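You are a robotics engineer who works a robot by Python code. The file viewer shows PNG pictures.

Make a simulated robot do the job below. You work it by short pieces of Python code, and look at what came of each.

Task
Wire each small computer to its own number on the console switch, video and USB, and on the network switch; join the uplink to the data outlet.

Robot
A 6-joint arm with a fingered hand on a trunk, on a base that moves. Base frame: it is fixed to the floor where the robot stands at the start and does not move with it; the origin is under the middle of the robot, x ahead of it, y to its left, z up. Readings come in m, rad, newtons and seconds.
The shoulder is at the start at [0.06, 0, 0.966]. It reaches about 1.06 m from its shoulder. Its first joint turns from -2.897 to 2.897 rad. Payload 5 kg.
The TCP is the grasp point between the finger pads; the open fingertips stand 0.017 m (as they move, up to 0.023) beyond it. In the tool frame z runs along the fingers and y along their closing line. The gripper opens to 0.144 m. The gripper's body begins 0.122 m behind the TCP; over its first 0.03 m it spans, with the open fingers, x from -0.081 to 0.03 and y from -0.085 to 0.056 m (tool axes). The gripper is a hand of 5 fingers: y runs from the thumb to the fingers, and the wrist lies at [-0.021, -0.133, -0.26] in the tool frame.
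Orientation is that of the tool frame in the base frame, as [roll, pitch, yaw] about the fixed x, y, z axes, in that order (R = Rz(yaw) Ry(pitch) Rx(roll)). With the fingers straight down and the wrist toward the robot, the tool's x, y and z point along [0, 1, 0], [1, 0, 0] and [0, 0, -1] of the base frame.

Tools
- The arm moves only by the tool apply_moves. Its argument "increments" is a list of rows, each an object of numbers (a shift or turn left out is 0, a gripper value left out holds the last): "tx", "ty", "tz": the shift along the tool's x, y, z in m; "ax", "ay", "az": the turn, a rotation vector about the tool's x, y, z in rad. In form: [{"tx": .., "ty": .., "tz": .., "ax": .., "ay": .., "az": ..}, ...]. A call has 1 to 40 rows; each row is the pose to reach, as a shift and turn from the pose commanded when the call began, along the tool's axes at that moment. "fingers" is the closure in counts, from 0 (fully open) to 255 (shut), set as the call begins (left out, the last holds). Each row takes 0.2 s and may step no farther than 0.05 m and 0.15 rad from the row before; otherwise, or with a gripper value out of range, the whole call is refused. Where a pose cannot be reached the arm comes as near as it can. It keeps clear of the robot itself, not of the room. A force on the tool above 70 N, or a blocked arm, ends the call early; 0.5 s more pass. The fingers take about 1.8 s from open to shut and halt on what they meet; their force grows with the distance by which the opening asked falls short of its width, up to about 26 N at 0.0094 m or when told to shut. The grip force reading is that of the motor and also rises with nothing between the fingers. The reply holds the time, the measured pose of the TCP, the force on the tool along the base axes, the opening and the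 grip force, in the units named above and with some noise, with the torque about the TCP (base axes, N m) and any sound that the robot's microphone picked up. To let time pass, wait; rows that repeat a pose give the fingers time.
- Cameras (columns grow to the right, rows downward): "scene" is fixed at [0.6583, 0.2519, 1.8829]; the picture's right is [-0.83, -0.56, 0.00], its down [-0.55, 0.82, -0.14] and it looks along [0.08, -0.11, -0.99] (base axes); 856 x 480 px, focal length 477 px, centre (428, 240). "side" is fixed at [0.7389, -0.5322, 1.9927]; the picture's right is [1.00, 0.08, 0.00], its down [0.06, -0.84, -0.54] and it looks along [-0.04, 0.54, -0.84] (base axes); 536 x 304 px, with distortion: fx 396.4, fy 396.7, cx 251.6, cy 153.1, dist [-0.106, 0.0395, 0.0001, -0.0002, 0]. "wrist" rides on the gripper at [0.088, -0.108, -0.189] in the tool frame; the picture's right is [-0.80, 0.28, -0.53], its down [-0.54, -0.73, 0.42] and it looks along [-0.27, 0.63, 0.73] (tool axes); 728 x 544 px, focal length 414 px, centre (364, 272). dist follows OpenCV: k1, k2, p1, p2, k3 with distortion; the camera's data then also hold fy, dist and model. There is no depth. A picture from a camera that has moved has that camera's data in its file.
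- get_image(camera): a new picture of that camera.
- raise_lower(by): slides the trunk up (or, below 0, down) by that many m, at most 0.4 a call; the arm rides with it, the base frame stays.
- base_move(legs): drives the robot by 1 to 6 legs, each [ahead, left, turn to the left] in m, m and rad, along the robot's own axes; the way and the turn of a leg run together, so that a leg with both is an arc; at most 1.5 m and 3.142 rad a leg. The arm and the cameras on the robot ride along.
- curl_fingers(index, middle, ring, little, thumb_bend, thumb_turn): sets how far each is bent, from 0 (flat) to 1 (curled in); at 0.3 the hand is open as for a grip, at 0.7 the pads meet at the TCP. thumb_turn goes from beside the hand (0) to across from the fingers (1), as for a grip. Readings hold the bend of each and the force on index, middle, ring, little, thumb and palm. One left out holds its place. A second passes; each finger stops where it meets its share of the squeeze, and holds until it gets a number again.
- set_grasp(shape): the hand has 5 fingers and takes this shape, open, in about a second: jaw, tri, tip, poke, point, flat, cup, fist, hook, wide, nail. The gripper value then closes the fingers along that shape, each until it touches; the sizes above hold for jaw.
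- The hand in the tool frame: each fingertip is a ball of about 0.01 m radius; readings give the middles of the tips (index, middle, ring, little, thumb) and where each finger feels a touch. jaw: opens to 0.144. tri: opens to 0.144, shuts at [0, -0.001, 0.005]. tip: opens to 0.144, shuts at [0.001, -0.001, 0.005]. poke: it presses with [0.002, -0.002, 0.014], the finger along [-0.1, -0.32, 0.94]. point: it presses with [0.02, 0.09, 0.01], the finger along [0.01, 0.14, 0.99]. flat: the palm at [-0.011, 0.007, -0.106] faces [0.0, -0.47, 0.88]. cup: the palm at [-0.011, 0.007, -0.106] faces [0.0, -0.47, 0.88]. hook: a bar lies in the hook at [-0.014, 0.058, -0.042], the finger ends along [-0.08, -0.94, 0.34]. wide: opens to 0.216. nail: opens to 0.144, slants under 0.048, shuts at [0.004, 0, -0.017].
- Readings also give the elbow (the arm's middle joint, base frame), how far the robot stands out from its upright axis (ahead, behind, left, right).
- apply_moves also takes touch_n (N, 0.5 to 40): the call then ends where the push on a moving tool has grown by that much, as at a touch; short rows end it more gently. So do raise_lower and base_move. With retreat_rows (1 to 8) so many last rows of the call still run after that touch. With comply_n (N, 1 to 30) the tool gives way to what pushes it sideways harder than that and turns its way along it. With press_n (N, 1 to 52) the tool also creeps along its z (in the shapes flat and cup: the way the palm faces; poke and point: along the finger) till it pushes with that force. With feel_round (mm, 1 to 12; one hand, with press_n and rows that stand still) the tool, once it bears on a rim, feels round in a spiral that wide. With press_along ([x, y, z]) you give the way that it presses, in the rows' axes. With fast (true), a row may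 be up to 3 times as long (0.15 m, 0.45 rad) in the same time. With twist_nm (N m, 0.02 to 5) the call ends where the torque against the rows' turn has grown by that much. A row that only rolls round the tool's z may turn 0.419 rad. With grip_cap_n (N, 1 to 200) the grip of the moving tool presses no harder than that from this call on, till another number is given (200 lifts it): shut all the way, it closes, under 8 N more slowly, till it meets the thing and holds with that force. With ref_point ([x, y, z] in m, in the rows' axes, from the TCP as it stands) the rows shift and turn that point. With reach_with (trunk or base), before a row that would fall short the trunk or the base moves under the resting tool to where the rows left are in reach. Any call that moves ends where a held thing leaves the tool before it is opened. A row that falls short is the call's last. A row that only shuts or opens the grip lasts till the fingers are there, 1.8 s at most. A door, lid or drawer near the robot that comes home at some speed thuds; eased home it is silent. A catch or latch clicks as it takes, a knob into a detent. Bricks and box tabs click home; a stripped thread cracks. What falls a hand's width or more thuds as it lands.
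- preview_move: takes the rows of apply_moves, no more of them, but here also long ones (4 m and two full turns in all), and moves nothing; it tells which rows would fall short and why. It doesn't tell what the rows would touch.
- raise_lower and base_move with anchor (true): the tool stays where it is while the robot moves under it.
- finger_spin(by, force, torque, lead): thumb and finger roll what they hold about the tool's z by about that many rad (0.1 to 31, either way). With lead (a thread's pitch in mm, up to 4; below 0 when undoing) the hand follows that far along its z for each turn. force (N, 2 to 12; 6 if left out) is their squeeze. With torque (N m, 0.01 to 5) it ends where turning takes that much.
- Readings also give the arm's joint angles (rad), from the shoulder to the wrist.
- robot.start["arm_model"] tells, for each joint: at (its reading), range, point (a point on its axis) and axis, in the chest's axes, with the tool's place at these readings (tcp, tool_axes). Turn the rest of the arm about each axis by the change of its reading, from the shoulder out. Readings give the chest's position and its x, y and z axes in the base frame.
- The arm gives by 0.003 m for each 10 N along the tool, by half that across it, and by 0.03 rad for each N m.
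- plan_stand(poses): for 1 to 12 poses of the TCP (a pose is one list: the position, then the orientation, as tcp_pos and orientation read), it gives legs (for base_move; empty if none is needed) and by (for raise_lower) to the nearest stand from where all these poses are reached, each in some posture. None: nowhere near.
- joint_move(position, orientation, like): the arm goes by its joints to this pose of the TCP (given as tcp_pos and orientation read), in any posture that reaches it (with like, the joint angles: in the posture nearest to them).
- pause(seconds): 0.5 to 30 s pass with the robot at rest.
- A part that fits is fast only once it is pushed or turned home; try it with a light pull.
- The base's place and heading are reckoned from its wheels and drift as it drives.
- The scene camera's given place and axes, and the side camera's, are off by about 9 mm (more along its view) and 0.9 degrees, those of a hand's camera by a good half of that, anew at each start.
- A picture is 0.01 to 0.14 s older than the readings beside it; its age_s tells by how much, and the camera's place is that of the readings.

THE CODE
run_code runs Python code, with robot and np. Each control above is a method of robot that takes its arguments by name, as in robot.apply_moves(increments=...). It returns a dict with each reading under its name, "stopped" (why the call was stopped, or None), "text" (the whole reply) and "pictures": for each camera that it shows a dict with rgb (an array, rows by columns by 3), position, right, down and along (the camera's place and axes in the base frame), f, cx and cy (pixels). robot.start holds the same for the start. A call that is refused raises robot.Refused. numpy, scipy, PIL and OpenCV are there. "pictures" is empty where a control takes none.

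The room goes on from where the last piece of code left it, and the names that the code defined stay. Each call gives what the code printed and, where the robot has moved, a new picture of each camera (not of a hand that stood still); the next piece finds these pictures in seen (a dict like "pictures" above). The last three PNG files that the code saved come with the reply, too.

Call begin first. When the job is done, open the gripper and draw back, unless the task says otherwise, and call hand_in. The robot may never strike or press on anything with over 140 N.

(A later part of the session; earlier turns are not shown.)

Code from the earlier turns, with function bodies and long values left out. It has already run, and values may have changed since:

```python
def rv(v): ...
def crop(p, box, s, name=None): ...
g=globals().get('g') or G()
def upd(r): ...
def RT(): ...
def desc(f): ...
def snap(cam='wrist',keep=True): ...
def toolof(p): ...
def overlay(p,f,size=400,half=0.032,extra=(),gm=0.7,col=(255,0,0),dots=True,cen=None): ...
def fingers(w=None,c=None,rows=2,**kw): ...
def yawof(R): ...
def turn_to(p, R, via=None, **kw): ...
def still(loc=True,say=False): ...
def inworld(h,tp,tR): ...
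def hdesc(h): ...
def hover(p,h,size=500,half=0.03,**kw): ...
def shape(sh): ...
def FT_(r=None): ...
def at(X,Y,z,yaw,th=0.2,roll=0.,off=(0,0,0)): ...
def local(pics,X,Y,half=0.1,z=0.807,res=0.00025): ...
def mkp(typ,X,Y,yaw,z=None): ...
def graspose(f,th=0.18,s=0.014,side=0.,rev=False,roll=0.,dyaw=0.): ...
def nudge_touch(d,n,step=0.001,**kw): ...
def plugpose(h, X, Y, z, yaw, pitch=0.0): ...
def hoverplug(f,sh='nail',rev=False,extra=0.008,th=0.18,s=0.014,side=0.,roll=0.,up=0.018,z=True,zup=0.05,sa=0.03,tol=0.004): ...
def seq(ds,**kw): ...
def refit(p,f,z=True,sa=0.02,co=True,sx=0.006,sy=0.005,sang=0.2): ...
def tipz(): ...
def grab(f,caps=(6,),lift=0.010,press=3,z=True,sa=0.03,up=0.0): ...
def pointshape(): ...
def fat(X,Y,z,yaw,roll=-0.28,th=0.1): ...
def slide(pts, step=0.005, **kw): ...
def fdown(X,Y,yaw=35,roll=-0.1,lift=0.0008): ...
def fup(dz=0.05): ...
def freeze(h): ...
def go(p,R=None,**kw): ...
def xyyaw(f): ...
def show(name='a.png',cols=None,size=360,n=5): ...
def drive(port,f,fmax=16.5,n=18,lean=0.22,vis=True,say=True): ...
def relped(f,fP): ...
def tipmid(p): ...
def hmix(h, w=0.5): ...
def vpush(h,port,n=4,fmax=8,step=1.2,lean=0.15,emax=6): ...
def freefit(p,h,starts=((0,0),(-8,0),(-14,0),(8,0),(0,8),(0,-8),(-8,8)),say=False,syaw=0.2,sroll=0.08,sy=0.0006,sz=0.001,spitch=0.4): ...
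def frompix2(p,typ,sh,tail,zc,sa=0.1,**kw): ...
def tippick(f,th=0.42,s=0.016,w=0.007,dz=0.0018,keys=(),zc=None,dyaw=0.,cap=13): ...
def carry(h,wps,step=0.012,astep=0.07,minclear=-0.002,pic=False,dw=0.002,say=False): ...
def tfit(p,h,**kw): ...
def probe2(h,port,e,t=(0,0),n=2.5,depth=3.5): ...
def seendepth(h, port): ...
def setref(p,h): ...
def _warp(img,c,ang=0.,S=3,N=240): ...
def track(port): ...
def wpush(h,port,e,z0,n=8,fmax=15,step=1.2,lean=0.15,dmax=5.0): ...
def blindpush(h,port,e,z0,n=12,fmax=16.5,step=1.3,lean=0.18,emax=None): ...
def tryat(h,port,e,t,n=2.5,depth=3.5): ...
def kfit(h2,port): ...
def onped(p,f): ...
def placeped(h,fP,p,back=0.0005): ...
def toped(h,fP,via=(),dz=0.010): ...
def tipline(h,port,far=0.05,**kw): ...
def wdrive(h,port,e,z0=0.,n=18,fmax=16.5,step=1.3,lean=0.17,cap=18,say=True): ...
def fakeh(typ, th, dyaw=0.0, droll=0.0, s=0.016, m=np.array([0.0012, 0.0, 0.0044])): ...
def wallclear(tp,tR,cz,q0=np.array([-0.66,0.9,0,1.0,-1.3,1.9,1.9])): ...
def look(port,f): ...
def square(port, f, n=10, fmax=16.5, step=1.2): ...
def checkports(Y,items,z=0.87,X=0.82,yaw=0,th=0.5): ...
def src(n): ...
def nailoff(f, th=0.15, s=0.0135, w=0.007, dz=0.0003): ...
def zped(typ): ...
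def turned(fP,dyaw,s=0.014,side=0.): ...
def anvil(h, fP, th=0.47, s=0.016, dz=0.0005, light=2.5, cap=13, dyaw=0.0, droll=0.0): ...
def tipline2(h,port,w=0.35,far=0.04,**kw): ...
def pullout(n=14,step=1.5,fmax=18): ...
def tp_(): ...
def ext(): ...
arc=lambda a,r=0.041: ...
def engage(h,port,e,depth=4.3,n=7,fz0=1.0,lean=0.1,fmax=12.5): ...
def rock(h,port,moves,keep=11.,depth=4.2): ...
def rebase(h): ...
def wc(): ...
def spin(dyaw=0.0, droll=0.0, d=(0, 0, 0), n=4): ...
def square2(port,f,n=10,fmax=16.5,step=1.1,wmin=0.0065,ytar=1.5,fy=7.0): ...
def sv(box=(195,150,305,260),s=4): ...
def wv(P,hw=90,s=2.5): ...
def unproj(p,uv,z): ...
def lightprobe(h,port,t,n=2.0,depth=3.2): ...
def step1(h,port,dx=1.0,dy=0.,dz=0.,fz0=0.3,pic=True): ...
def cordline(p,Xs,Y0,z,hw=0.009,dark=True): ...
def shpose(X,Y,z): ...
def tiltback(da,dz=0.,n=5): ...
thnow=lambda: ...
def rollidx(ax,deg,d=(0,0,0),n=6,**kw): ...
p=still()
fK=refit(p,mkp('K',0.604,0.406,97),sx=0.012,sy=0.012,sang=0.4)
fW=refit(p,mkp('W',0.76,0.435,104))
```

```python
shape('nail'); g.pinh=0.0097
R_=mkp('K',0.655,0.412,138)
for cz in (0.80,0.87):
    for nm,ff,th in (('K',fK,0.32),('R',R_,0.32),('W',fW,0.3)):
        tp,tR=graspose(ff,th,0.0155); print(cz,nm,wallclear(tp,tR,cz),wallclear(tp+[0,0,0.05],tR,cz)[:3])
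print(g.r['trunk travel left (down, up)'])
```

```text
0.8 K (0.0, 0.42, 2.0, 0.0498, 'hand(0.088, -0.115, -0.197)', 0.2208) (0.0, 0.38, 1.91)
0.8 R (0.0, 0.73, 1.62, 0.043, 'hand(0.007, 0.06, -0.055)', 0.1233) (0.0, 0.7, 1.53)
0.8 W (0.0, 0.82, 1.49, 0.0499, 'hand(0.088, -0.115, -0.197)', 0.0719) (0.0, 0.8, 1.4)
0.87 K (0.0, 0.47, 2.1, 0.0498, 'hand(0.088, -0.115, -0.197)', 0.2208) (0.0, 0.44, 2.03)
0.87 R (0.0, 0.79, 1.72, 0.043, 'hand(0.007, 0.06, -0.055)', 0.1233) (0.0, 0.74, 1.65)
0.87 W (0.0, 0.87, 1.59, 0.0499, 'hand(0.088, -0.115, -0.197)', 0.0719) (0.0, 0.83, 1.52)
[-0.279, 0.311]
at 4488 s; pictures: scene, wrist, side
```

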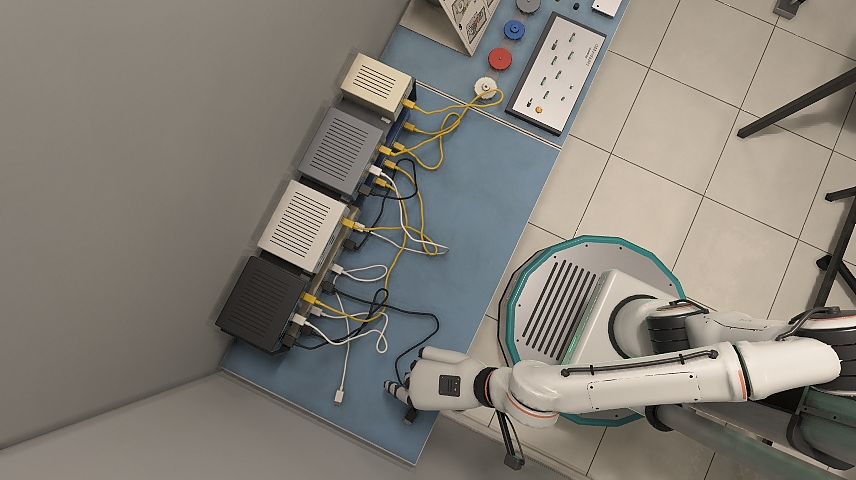

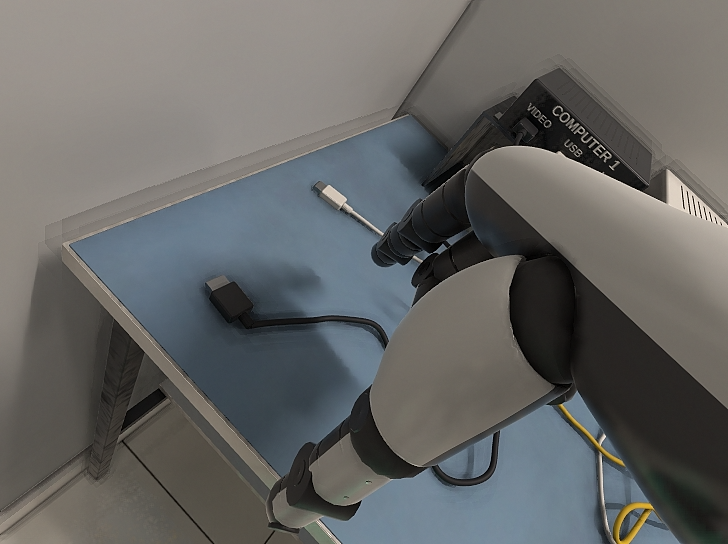

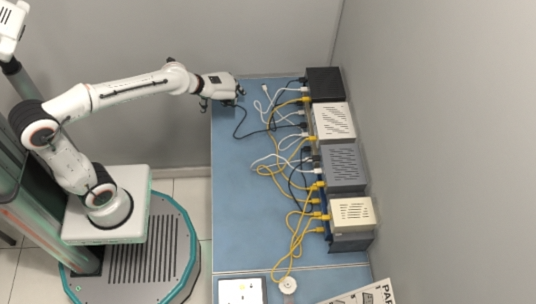

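```python
f=hoverplug(fK,th=0.32,s=0.0145,tol=0.007); g.f=f
h=grab(f,caps=(5,10),lift=0.005); g.cap=10
hK=freeze(h)
hK=carry(hK,[(0.63,0.42,0.813,110),(0.655,0.418,0.812,142),(0.655,0.412,0.812,138)],step=0.006,astep=0.05,minclear=-0.03)
p=still(); h1=tfit(p,hK); print(hdesc(h1)[:90],desc(inworld(h1,*toolof(p))))
g.ims.append(hover(p,h1)); show(size=400)
```

```text
hover K pos [0.6045 0.4025 0.8059] yaw/pitch/roll [84.2  1.   0.4] n 1 rms 0.07 sd [0.23 0.11 0.29] moved 0.0007 0.02 edge 36 loc (6, 0.26, array([-0.4,  0.3, -0.1,  0.3,  0.3, -0.2])) w 0.029
down t 4499.7 ballz [10.7 12.2] touch-tip [[-7.3, -7.3, 10.7], [-5.5, 7.8, 12.2]] ff 0.7 1.6 F [ 0.6 -0.2  2.7] w 0.0282 [0.7, 0.1, 0.1, 0.0, 1.6, 0.1]
height fix -0.0011
open  K tilt 19.7 yaw 0.2 roll 0.5 pinch(mm) [-15.8  -1.8   5.1] tip [25.1 -1.7 -3.8] rms 0.06 sd [0.22 0.13 0.29 1.11 1.03 0.81]
shut  K tilt 20.5 yaw -0.8 roll 0.1 pinch(mm) [-16.1  -0.6   5.1] tip [25.2 -1.  -3.4] rms 0.06 sd [0.24 0.29 0.39 1.47 1.23 0.89] 
 t 4501.9 ballz [ 9.3 11.7] touch-tip [[-0.6, -7.3, 0.7], [-2.1, 8.4, 3.4]] ff 9.6 11.3 F [-0.4 -0.   2.9] w 0.0148
held  K tilt 21.4 yaw -2.3 roll -0.3 pinch(mm) [-16.4  -0.8   5.3] tip [25.2 -1.8 -2.7] rms 0.08 sd [0.24 0.38 0.55 1.5  1.21 0.83] ff 4.0 4.0 w 0.0146
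t 4503.4 ballz [13.2 13.5] touch-tip [[-0.3, -7.8, 1.0], [-0.7, 8.0, 1.3]] ff 4.0 4.0 F [ 0.1 -0.2 -0.3] w 0.0146
  [0.655, 0.412, 0.812, 138.0] t 4509.3 ballz [16.6 18.3] touch-tip [[0.5, -9.4, 0.6], [-1.4, 8.9, 2.5]] ff 4.0 3.9 F [-0.1  0.8 -0.4] w 0.0146
K tilt 21.2 yaw -0.8 roll -0.0 pinch(mm) [-16.4  -1.1   4.7] tip [25.4 -1.4 -3.3] rms 0.07 K pos [0.6558 0.4133 0.8128] yaw/pitch/roll [136.6   0.2   0.6] n 1 rms 0.07 sd [0.27 0.33 0.46]
at 4510 s; pictures: scene, wrist, side, a.png
```

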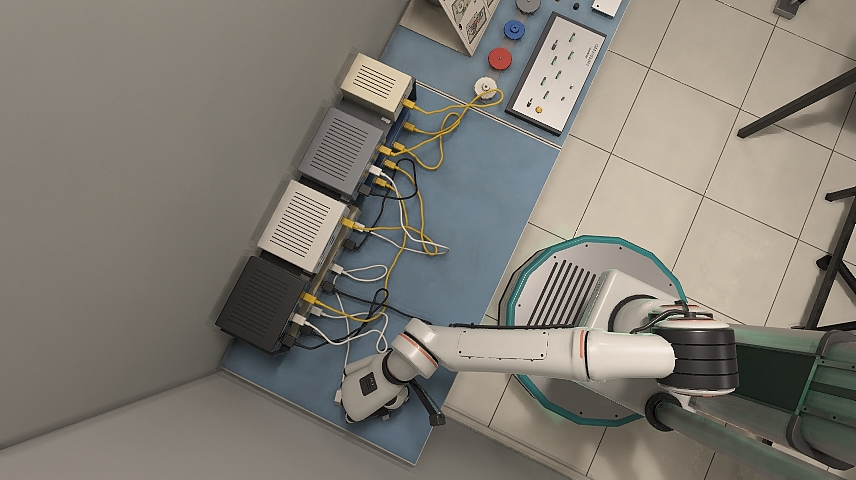

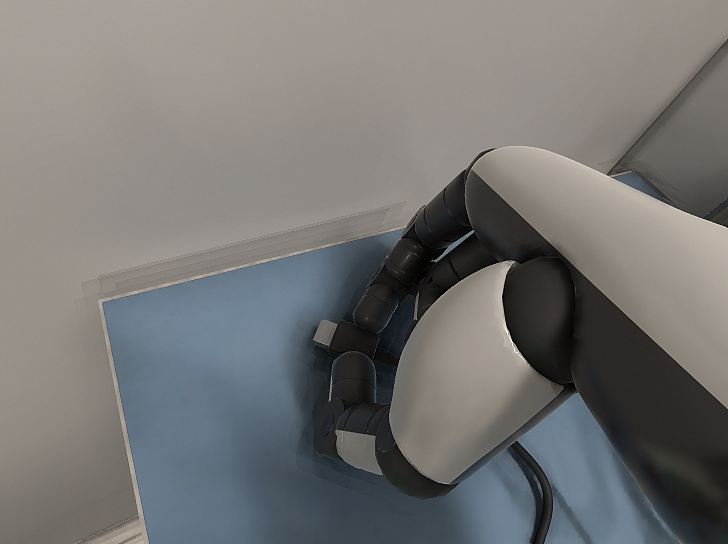

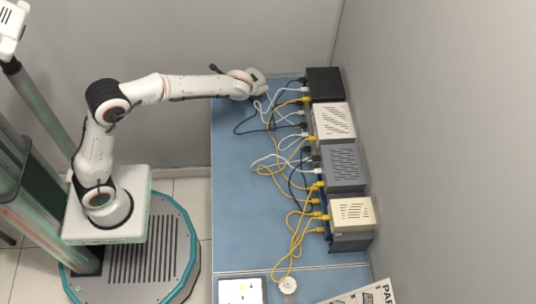

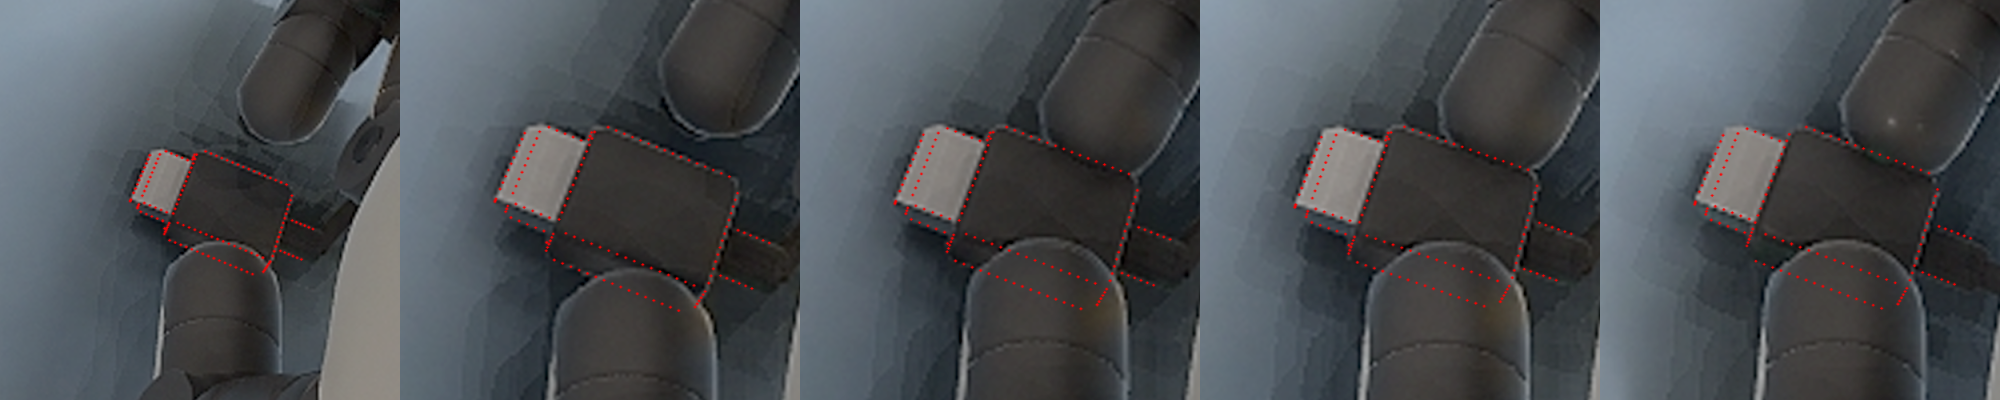

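```python
nudge_touch([0,0,-0.010],2.0); print(tipz())
fingers(0.025,rows=4,grip_cap_n=200); print(tipz())
p=still(); fw=inworld(h1,*toolof(p)); fK=refit(p,mkp('K',*xyyaw(fw))); print(desc(fK)); g.ims=[overlay(p,fK,400,0.04)]
fingers(0.036,rows=3); go(g.p+[0,0,0.015],step=0.004,minclear=-0.03,say=False,hold=0); go(g.p+[0,0,0.05],step=0.01,minclear=-0.03,say=False)
go(*at(0.68,0.33,0.93,90,0.3),say=False,minclear=0.005)
p=still(); fK=refit(p,fK); print(desc(fK)); g.ims.append(overlay(p,fK,400,0.04)); fW=refit(p,fW); print(desc(fW)); g.ims.append(overlay(p,fW,400,0.04))
g.ims.append(local([p],0.70,0.37,0.11,res=0.0004))
show(size=450)
```

```text
t 4512.4 ballz [ 9.1 11.2] touch-tip [[-0.4, -7.2, 1.1], [-3.1, 8.5, 3.9]] ff 4.7 5.9 F [-0.5 -0.1  1.9] w 0.0153
t 4514.7 ballz [ 8.6 10.8] touch-tip [None, None] ff 0.2 0.4 F [-0.  -0.1  0.9] w 0.0251
K pos [0.6547 0.4115 0.8059] yaw/pitch/roll [136.7   0.5   0.1] n 1 rms 0.05 sd [0.16 0.19 0.29]
K pos [0.6546 0.412  0.8059] yaw/pitch/roll [136.    0.1   0.1] n 1 rms 0.07 sd [0.16 0.17 0.3 ]
W pos [0.76   0.4339 0.8047] yaw/pitch/roll [102.6  -0.4   0.5] n 1 rms 0.21 sd [0.25 0.22 0.3 ]
at 4523 s; pictures: scene, wrist, side, a.png
```

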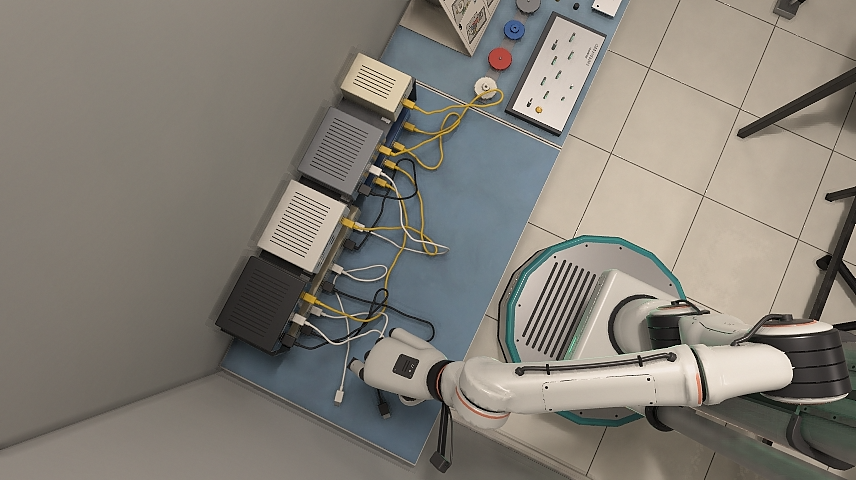

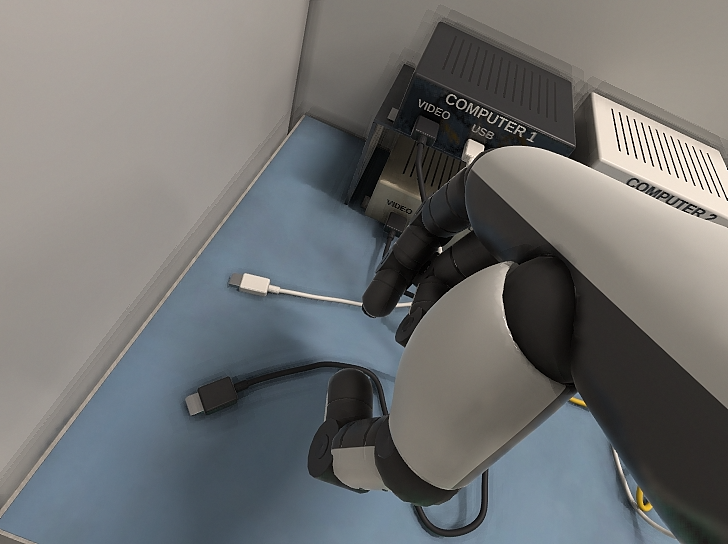

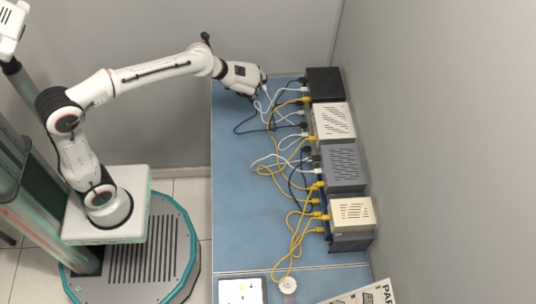

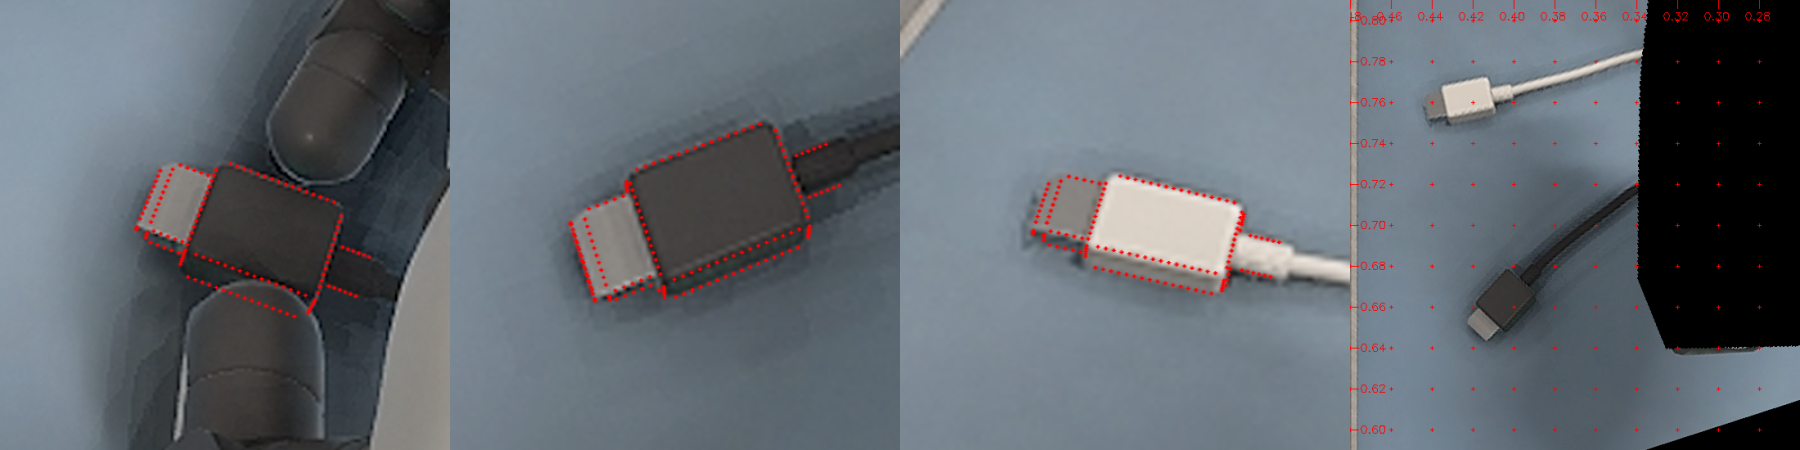

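```python
go(*at(0.72,0.40,0.93,102,0.3),say=False,minclear=0.005)
f=hoverplug(fW,th=0.28,s=0.0175,tol=0.007); g.f=f; print(FT_())
sv((230,60,330,150),5); g.ims.append(crop(snap('scene',keep=False),(280,280,420,420),4)); show(size=500)
```

```text
hover W pos [0.7609 0.4349 0.8048] yaw/pitch/roll [102.1  -0.8  -0.6] n 1 rms 0.13 sd [0.2  0.14 0.29] moved 0.0014 0.02 edge 60 loc None w 0.0234
[ 0.126  0.032 -0.47 ]
at 4528 s; pictures: scene, wrist, side, a.png
```

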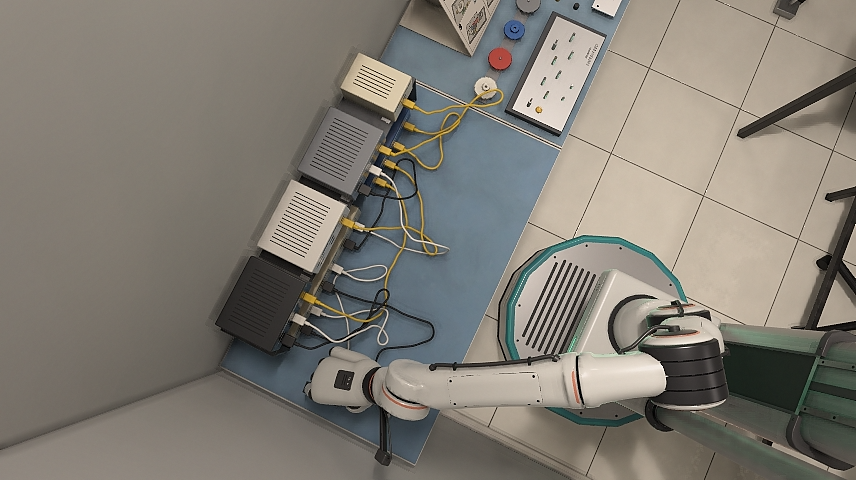

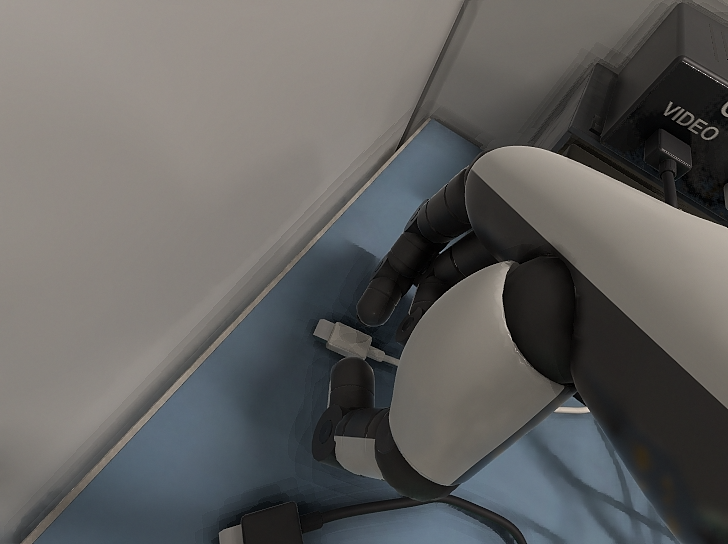

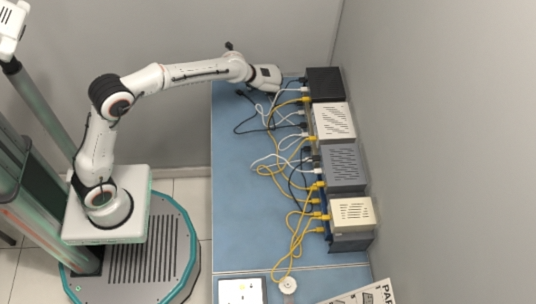

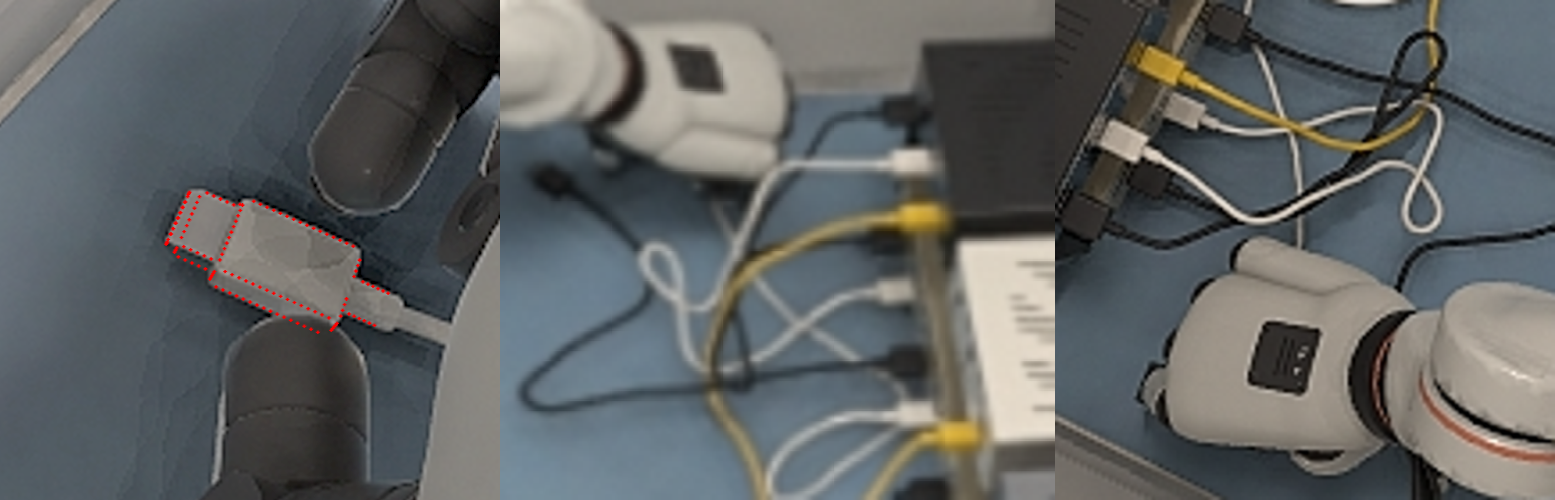

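```python
h=grab(f,caps=(5,7),lift=0.004); g.cap=7
hN=dict(h); hN['h0']=dict(h['h0'])
X,Y,yw=xyyaw(fK)
go(g.p+[0,0,0.016],step=0.004,minclear=-0.03,say=False,hold=0)
hN=carry(hN,[(0.70,0.43,0.826,122),(0.655,0.425,0.827,136),(0.615,0.425,0.827,146),(X,Y,0.825,yw)],step=0.006,astep=0.05,minclear=-0.03,say=True,dw=0.003); print(g.lost)
p=still(); g.ims.append(hover(p,hN)); g.ims.append(overlay(p,fK,400,0.04)); show(size=400)
```

```text
down t 4533.1 ballz [10.  11.7] touch-tip [[-5.3, -7.5, 10.3], [-4.9, 8.6, 11.4]] ff 0.8 2.2 F [ 0.4 -0.1  2.2] w 0.0234 [0.8, 0.1, 0.0, 0.1, 2.2, 0.0]
height fix -0.0009
open  W tilt 15.5 yaw -0.1 roll 0.1 pinch(mm) [-16.   -2.2   6.5] tip [25.8 -2.2 -4. ] rms 0.10 sd [0.18 0.12 0.27 1.16 1.09 0.68]
shut  W tilt 14.8 yaw -3.2 roll -0.8 pinch(mm) [-15.8  -1.2   6.6] tip [25.6 -2.5 -4.3] rms 0.15 sd [0.17 0.25 0.39 1.34 1.13 0.7 ] 
 t 4535.5 ballz [ 9.2 10.3] touch-tip [[-1.4, -7.8, 3.5], [-1.2, 7.6, 5.6]] ff 5.9 8.0 F [-0.8 -0.6  3.5] w 0.0104
held  W tilt 14.9 yaw -4.0 roll -1.6 pinch(mm) [-15.7  -1.3   7.3] tip [25.2 -2.8 -3.6] rms 0.15 sd [0.19 0.31 0.48 1.4  1.04 0.61] ff 2.9 2.7 w 0.0102
t 4537.0 ballz [11.6 13. ] touch-tip [[-1.5, -6.2, 1.6], [-1.2, 9.0, 4.0]] ff 2.9 2.7 F [-0.3  0.1 -0. ] w 0.0102
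  [0.7, 0.43, 0.826, 122.0] t 4540.7 ballz [32.5 34.8] touch-tip [[-1.0, -7.5, 2.0], [-0.7, 8.9, 3.5]] ff 2.7 2.5 F [-0.1 -0.5 -0.8] w 0.0102
  [0.655, 0.425, 0.827, 136.0] t 4542.8 ballz [30.3 32.2] touch-tip [[-4.2, -7.9, 7.3], [-5.8, 9.3, 11.2]] ff 1.6 1.7 F [-0.4  0.8 -0.3] w 0.0096
  [0.615, 0.425, 0.827, 146.0] t 4544.6 ballz [30.9 33.7] touch-tip [[-5.9, -6.7, 8.0], [-5.6, 8.2, 11.7]] ff 2.6 2.6 F [-0.  -0.8 -0.1] w 0.009
  [0.655, 0.412, 0.825, 136.021] t 4546.3 ballz [31.  33.6] touch-tip [[-5.9, -7.2, 7.7], [-5.4, 8.0, 11.6]] ff 2.6 2.6 F [-0.7  0.1 -0.9] w 0.009
False
at 4547 s; pictures: scene, wrist, side, a.png
```

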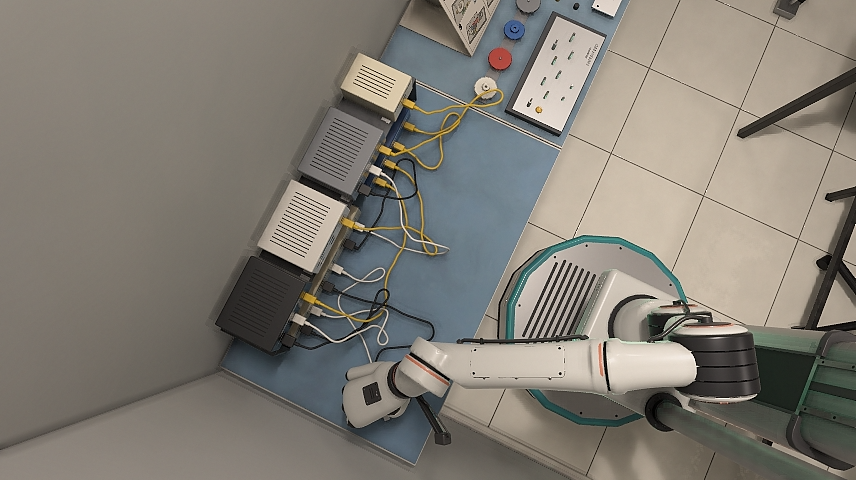

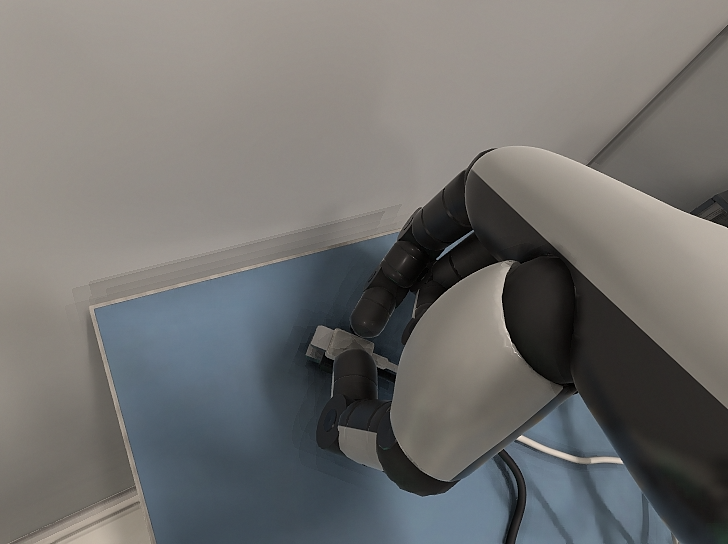

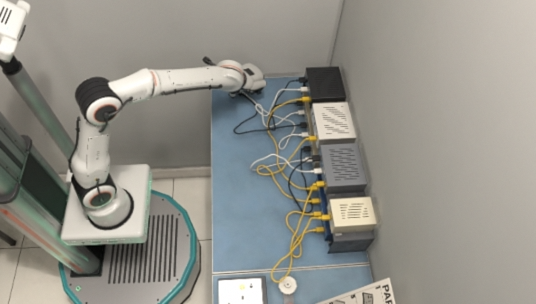

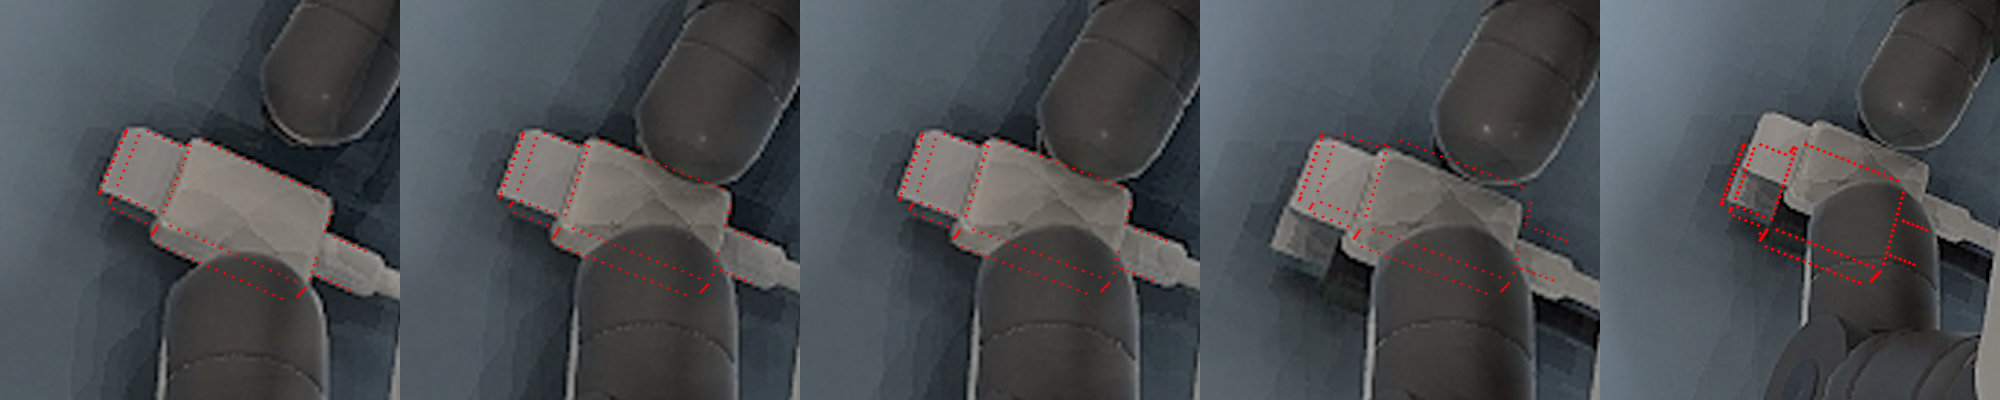

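```python
hh=dict(hN['h0']); hh['pos']=hh['pos']+hh['R']@[0,0,-0.0035]; hh['m']=tipmid(p); hh['h0']=dict(hh)
h1=freefit(p,hh,starts=((0,0),(0,-8),(0,8)),sroll=0.06,sz=0.0015,sy=0.001); fw=inworld(h1,*toolof(p)); print(hdesc(h1)[:90],relped(fw,fK),desc(fw)); g.ims.append(hover(p,h1))
d=fK['pos']+fK['R'][:,0]*0.002-fw['pos']; d[2]=0; dd=RT().T@d*1000; print(dd)
hgt=(fw['pos'][2]-0.8144)*1000
seq([tuple(dd*0.5),tuple(dd),tuple(dd+[0,0,-max(0,hgt-2)*0.5])]+[tuple(dd+[0,0,-max(0,hgt-2)])]*3); print(tipz())
for k in range(9):
    if FT_()[2]>1.5: break
    seq([(0,0,-1.0)]*4); print(tipz())
p=still(); fw=inworld(h1,*toolof(p)); fw['pos'][2]=0.8144; fW3=onped(p,fw); print(relped(fW3,fK),desc(fW3)); g.ims.append(overlay(p,fW3,400,0.03))
show(size=400)
```

```text
W tilt 13.5 yaw -3.0 roll -3.4 pinch(mm) [-15.8  -2.6  10.1] tip [25.  -3.3 -1.3] rms 0.17 on rest: along -0.4 side 0.4 up 16.3 dyaw -0.1 W pos [0.6546 0.4114 0.8222] yaw/pitch/roll [136.   -1.5  -2.8] n 1 rms 0.17 sd [0.22 0.36 0.56]
[-1.4353  1.9665  0.    ]
t 4548.1 ballz [24.1 26.8] touch-tip [[-6.2, -6.0, 7.6], [-5.4, 8.8, 11.4]] ff 2.7 2.7 F [ 0.1 -0.1 -0.3] w 0.009
t 4549.0 ballz [24.  26.7] touch-tip [[-5.3, -6.5, 8.1], [-5.6, 9.3, 12.4]] ff 2.6 2.7 F [-0.  -0.3  0.4] w 0.009
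t 4549.9 ballz [22.6 24.8] touch-tip [[-4.0, -7.5, 6.6], [-5.6, 8.0, 9.5]] ff 3.1 3.7 F [ 0.3 -0.   1.8] w 0.0092
on rest: along 1.5 side -1.5 up 8.4 dyaw -1.5 W pos [0.6546 0.4142 0.8143] yaw/pitch/roll [134.6   0.8  -2.1] n 1 rms 0.15 sd [0.17 0.15 0.29]
at 4550 s; pictures: scene, wrist, side, a.png
```

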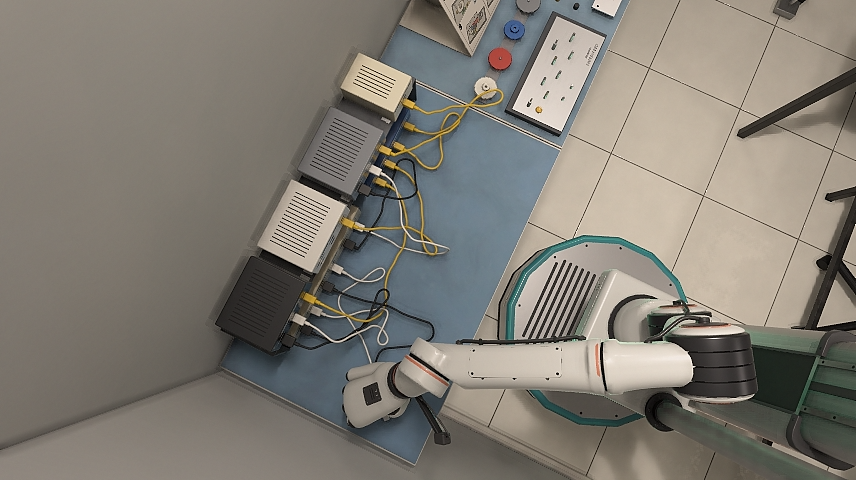

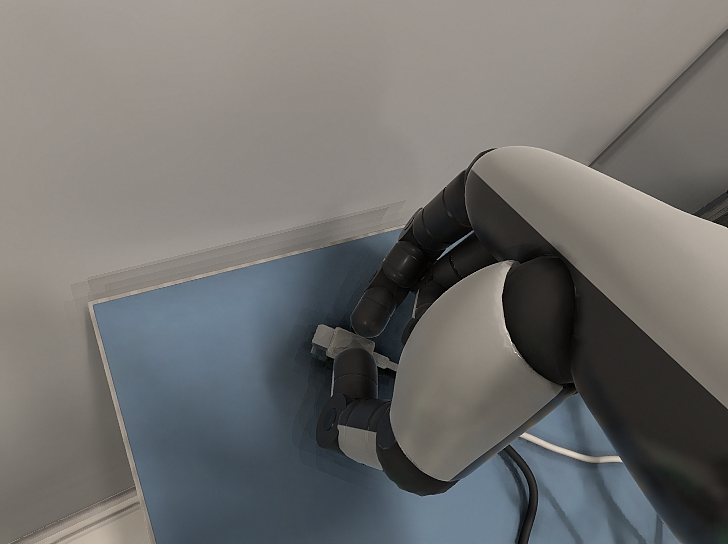

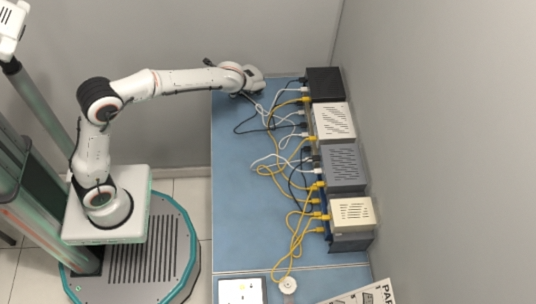

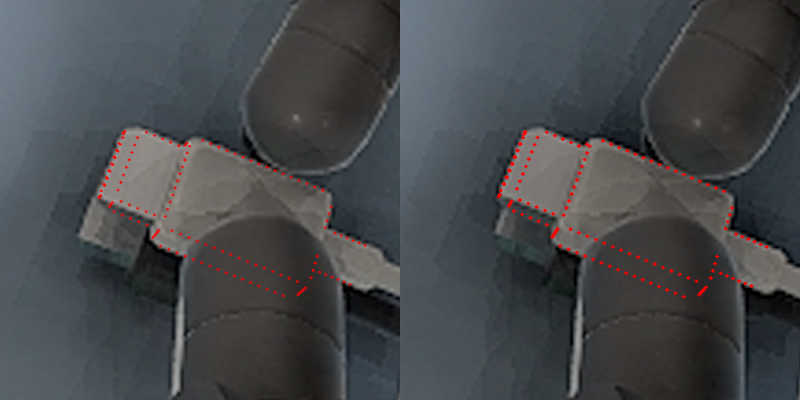

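```python
fingers(0.0135,rows=3,grip_cap_n=200); print(tipz())
p=still(); fW3=onped(p,fW3); print(relped(fW3,fK),desc(fW3)); g.ims.append(overlay(p,fW3,400,0.03))
d=fK['R'].T@(fW3['pos']-fK['pos'])
if abs(d[0])<0.009:
    fingers(0.021,rows=3); print(tipz()); upd(robot.pause(seconds=1.5))
    p=still(); fW3=onped(p,fW3); print(relped(fW3,fK),desc(fW3)); g.ims.append(overlay(p,fW3,400,0.03))
show(size=400)
```

```text
t 4551.9 ballz [21.2 24.6] touch-tip [None, None] ff 0.0 0.0 F [0.1 0.1 0.7] w 0.0138
on rest: along -0.2 side -2.9 up 8.6 dyaw -4.7 W pos [0.6567 0.414  0.8144] yaw/pitch/roll [131.3  -0.5  -0.7] n 1 rms 0.14 sd [0.16 0.16 0.27]
t 4553.4 ballz [21.1 24.2] touch-tip [None, None] ff 0.1 0.1 F [-0.1  0.2 -0.2] w 0.018
on rest: along -0.3 side -3.1 up 8.5 dyaw -5.1 W pos [0.657  0.414  0.8144] yaw/pitch/roll [130.9   0.2  -0.9] n 1 rms 0.11 sd [0.15 0.14 0.25]
at 4555 s; pictures: scene, wrist, side, a.png
```

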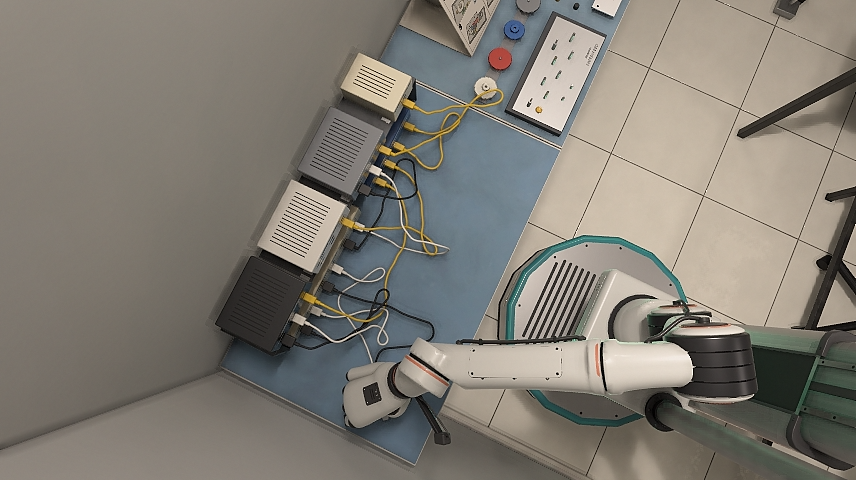

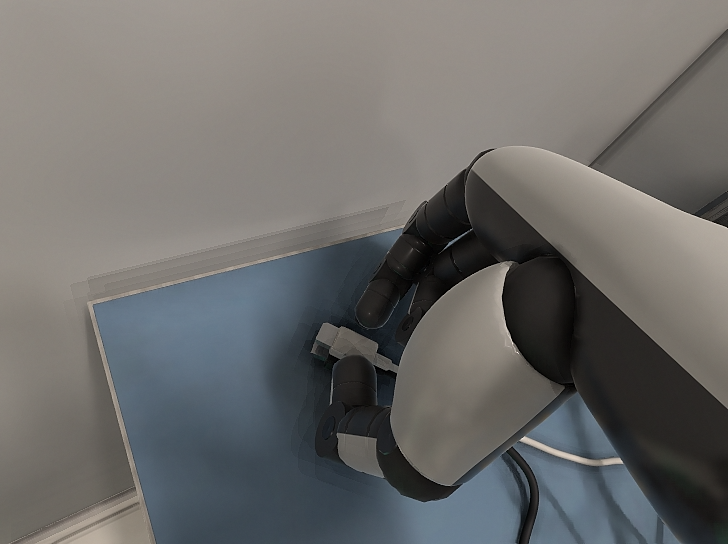

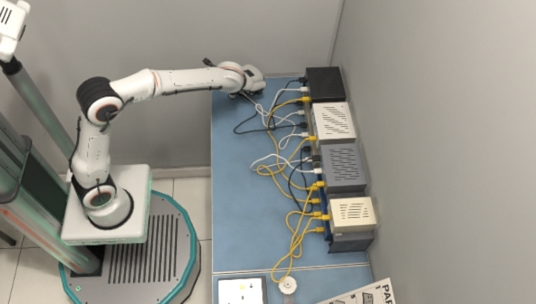

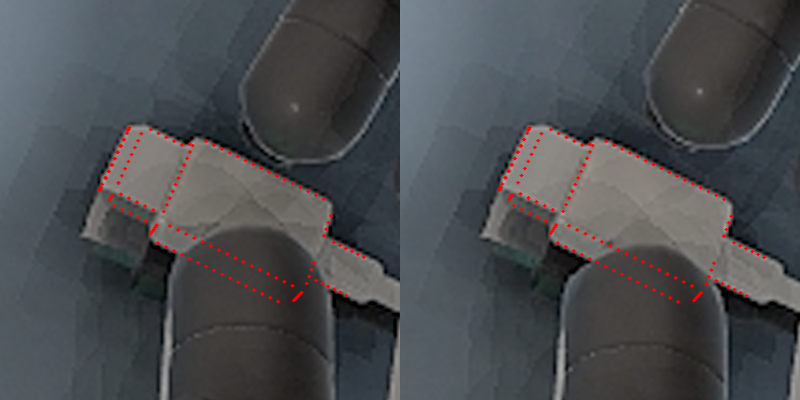

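```python
fingers(0.028,rows=2)
go(g.p+[0,0,0.012],step=0.004,minclear=-0.03,say=False,hold=0); go(g.p+RT()@[-0.025,-0.025,0.05],step=0.01,minclear=-0.03,say=False); shape('tip')
fW3['R']=RT()@rv([0,0,yawof(fW3['R'])])
hT=tippick(fW3,th=0.42,s=0.016,w=0.009,dz=0.0018,zc=0.8144,cap=13)
show(size=400)
```

```text
hover W pos [0.6566 0.4144 0.8144] yaw/pitch/roll [131.2  -0.4  -1. ] n 1 rms 0.13 sd [0.17 0.19 0.29] moved 0.0006 0.02
  pinch err [1.6 0.  0.1] t 4567.8 ballz [15.7 15.5] touch-tip [None, None] ff 0.1 0.0 F [-0.3 -0.   0.3] w 0.0274
  pinch err [-0.3  0.3 -0.1] t 4569.0 ballz [15.3 15.1] touch-tip [None, None] ff 0.0 0.0 F [ 0.2 -0.2  0.2] w 0.0274
open  W tilt 23.9 yaw 0.1 roll 0.5 pinch(mm) [-16.2   0.3   1.1] tip [22.7  0.3 16.2] rms 0.15 sd [0.14 0.17 0.28 1.36 1.71 1.05]
  shut t 4571.0 ballz [15.9 16.3] touch-tip [[-1.8, -6.8, 2.2], [-0.9, 7.8, 3.3]] ff 4.0 4.2 F [-0.2 -0.1  0.7] w 0.013
  up   t 4572.1 ballz [23.2 23.9] touch-tip [[0.3, -7.2, 0.4], [-0.3, 8.3, 0.2]] ff 2.7 2.9 F [-0.9 -0.5 -0.2] w 0.0136
held  W tilt 21.5 yaw 1.0 roll 0.1 pinch(mm) [-16.    1.1   2.4] tip [22.4  1.5 16.4] rms 0.16 sd [0.24 0.29 0.5  1.73 1.71 1.02] t 4573.3 ballz [21.3 22.9] touch-tip [[0.6, -7.9, -0.9], [0.2, 7.9, 0.2]] ff 5.4 5.4 F [-0.1 -0.4  0.1] w 0.0117 [0.0009, 0.0155, 0.0066] [-0.0002, -0.0155, 0.0043]
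   pinch in plug [-15.5   0.7   2.1]
at 4573 s; pictures: scene, wrist, side, a.png
```

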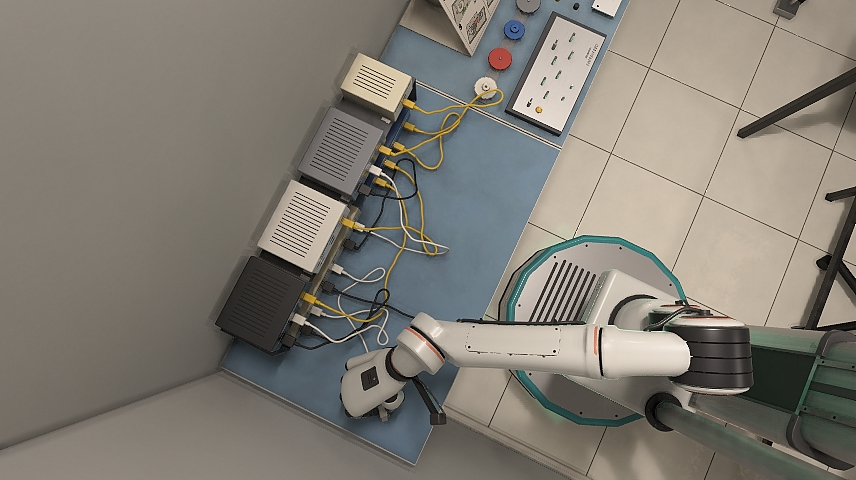

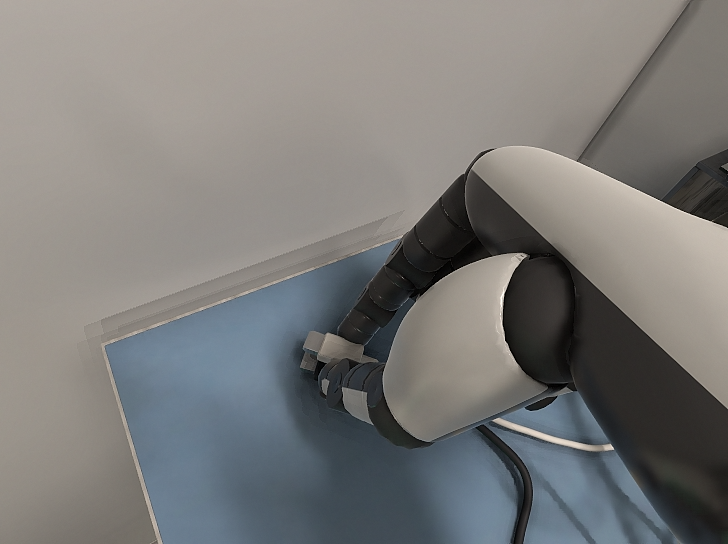

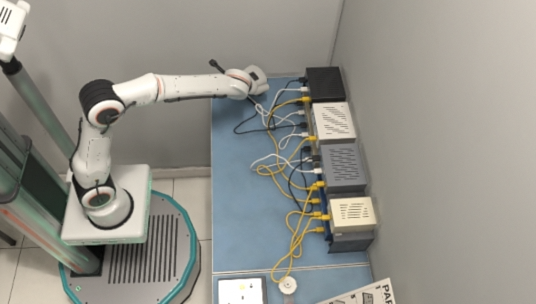

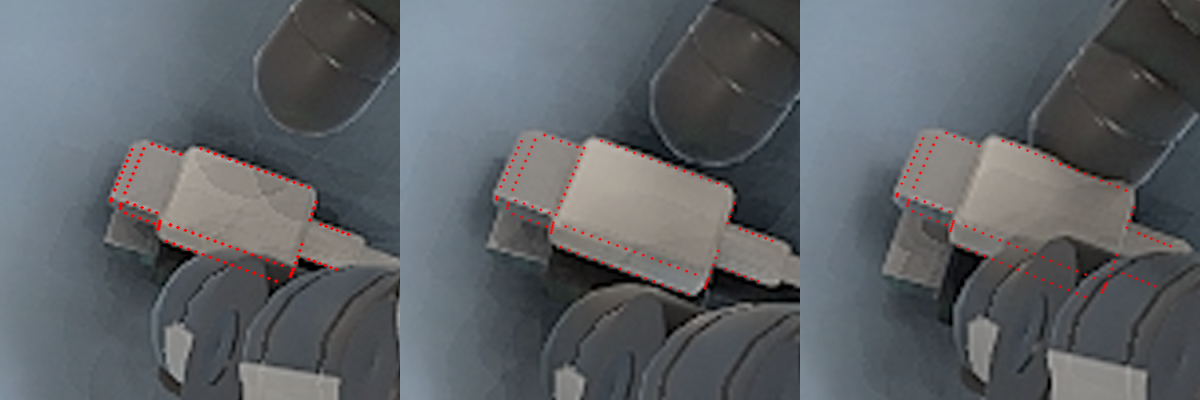

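```python
wps=[(0.635,0.385,0.845,133),(0.615,0.31,0.845,130),(0.615,0.23,0.85,115),(0.63,0.17,0.87,85),(0.67,0.14,0.91,45),(0.73,0.13,0.95,15),(0.80,0.13,0.945,2)]
for cz in (0.82,0.87,0.95):
    print(cz,[wallclear(*plugpose(hT,*wp),cz)[:3] for wp in wps])
```

```text
0.82 [(0.0, 0.6, 1.7), (0.0, 0.45, 1.87), (0.0, 0.27, 2.05), (0.0, 0.07, 2.17), (0.0, 0.13, 2.03), (0.0, 0.46, 1.62), (0.0, 0.75, 1.26)]
0.87 [(0.0, 0.64, 1.78), (0.0, 0.49, 1.96), (0.0, 0.31, 2.13), (0.0, 0.1, 2.27), (0.0, 0.15, 2.13), (0.0, 0.46, 1.73), (0.0, 0.75, 1.39)]
0.95 [(0.0, 0.69, 1.88), (0.0, 0.51, 2.06), (0.0, 0.32, 2.24), (0.0, 0.17, 2.4), (0.0, 0.21, 2.28), (0.0, 0.5, 1.89), (0.0, 0.77, 1.55)]
at 4573 s; pictures: none, as the robot has not moved
```

```python
go(g.p+[0,0,0.018],step=0.005,minclear=-0.03,say=False,hold=0)
hT=carry(hT,wps[:3],step=0.007,astep=0.05,say=True); print(g.lost)
p=still(); sv((220,80,330,170),5); g.ims.append(crop(snap('scene',keep=False),(290,250,450,410),4)); show(size=600)
```

```text
[0.635, 0.385, 0.845, 133.0] t 4576.1 ballz [45.1 46.8] touch-tip [[-0.1, -7.2, -1.4], [0.6, 7.7, -0.2]] ff 5.5 5.4 F [ 0.1 -0.4 -0.5] w 0.0117
  [0.615, 0.31, 0.845, 130.0] t 4578.9 ballz [43.3 45. ] touch-tip [[0.7, -8.1, -2.0], [-0.8, 7.5, -0.5]] ff 5.4 5.3 F [-0.1 -0.7 -0.9] w 0.0117
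  [0.615, 0.23, 0.85, 115.0] t 4581.8 ballz [51.2 52.9] touch-tip [[0.4, -7.3, -1.2], [1.2, 7.5, -0.2]] ff 5.4 5.4 F [ 0.7  0.9 -0.3] w 0.0117
False
at 4582 s; pictures: scene, wrist, side, a.png
```

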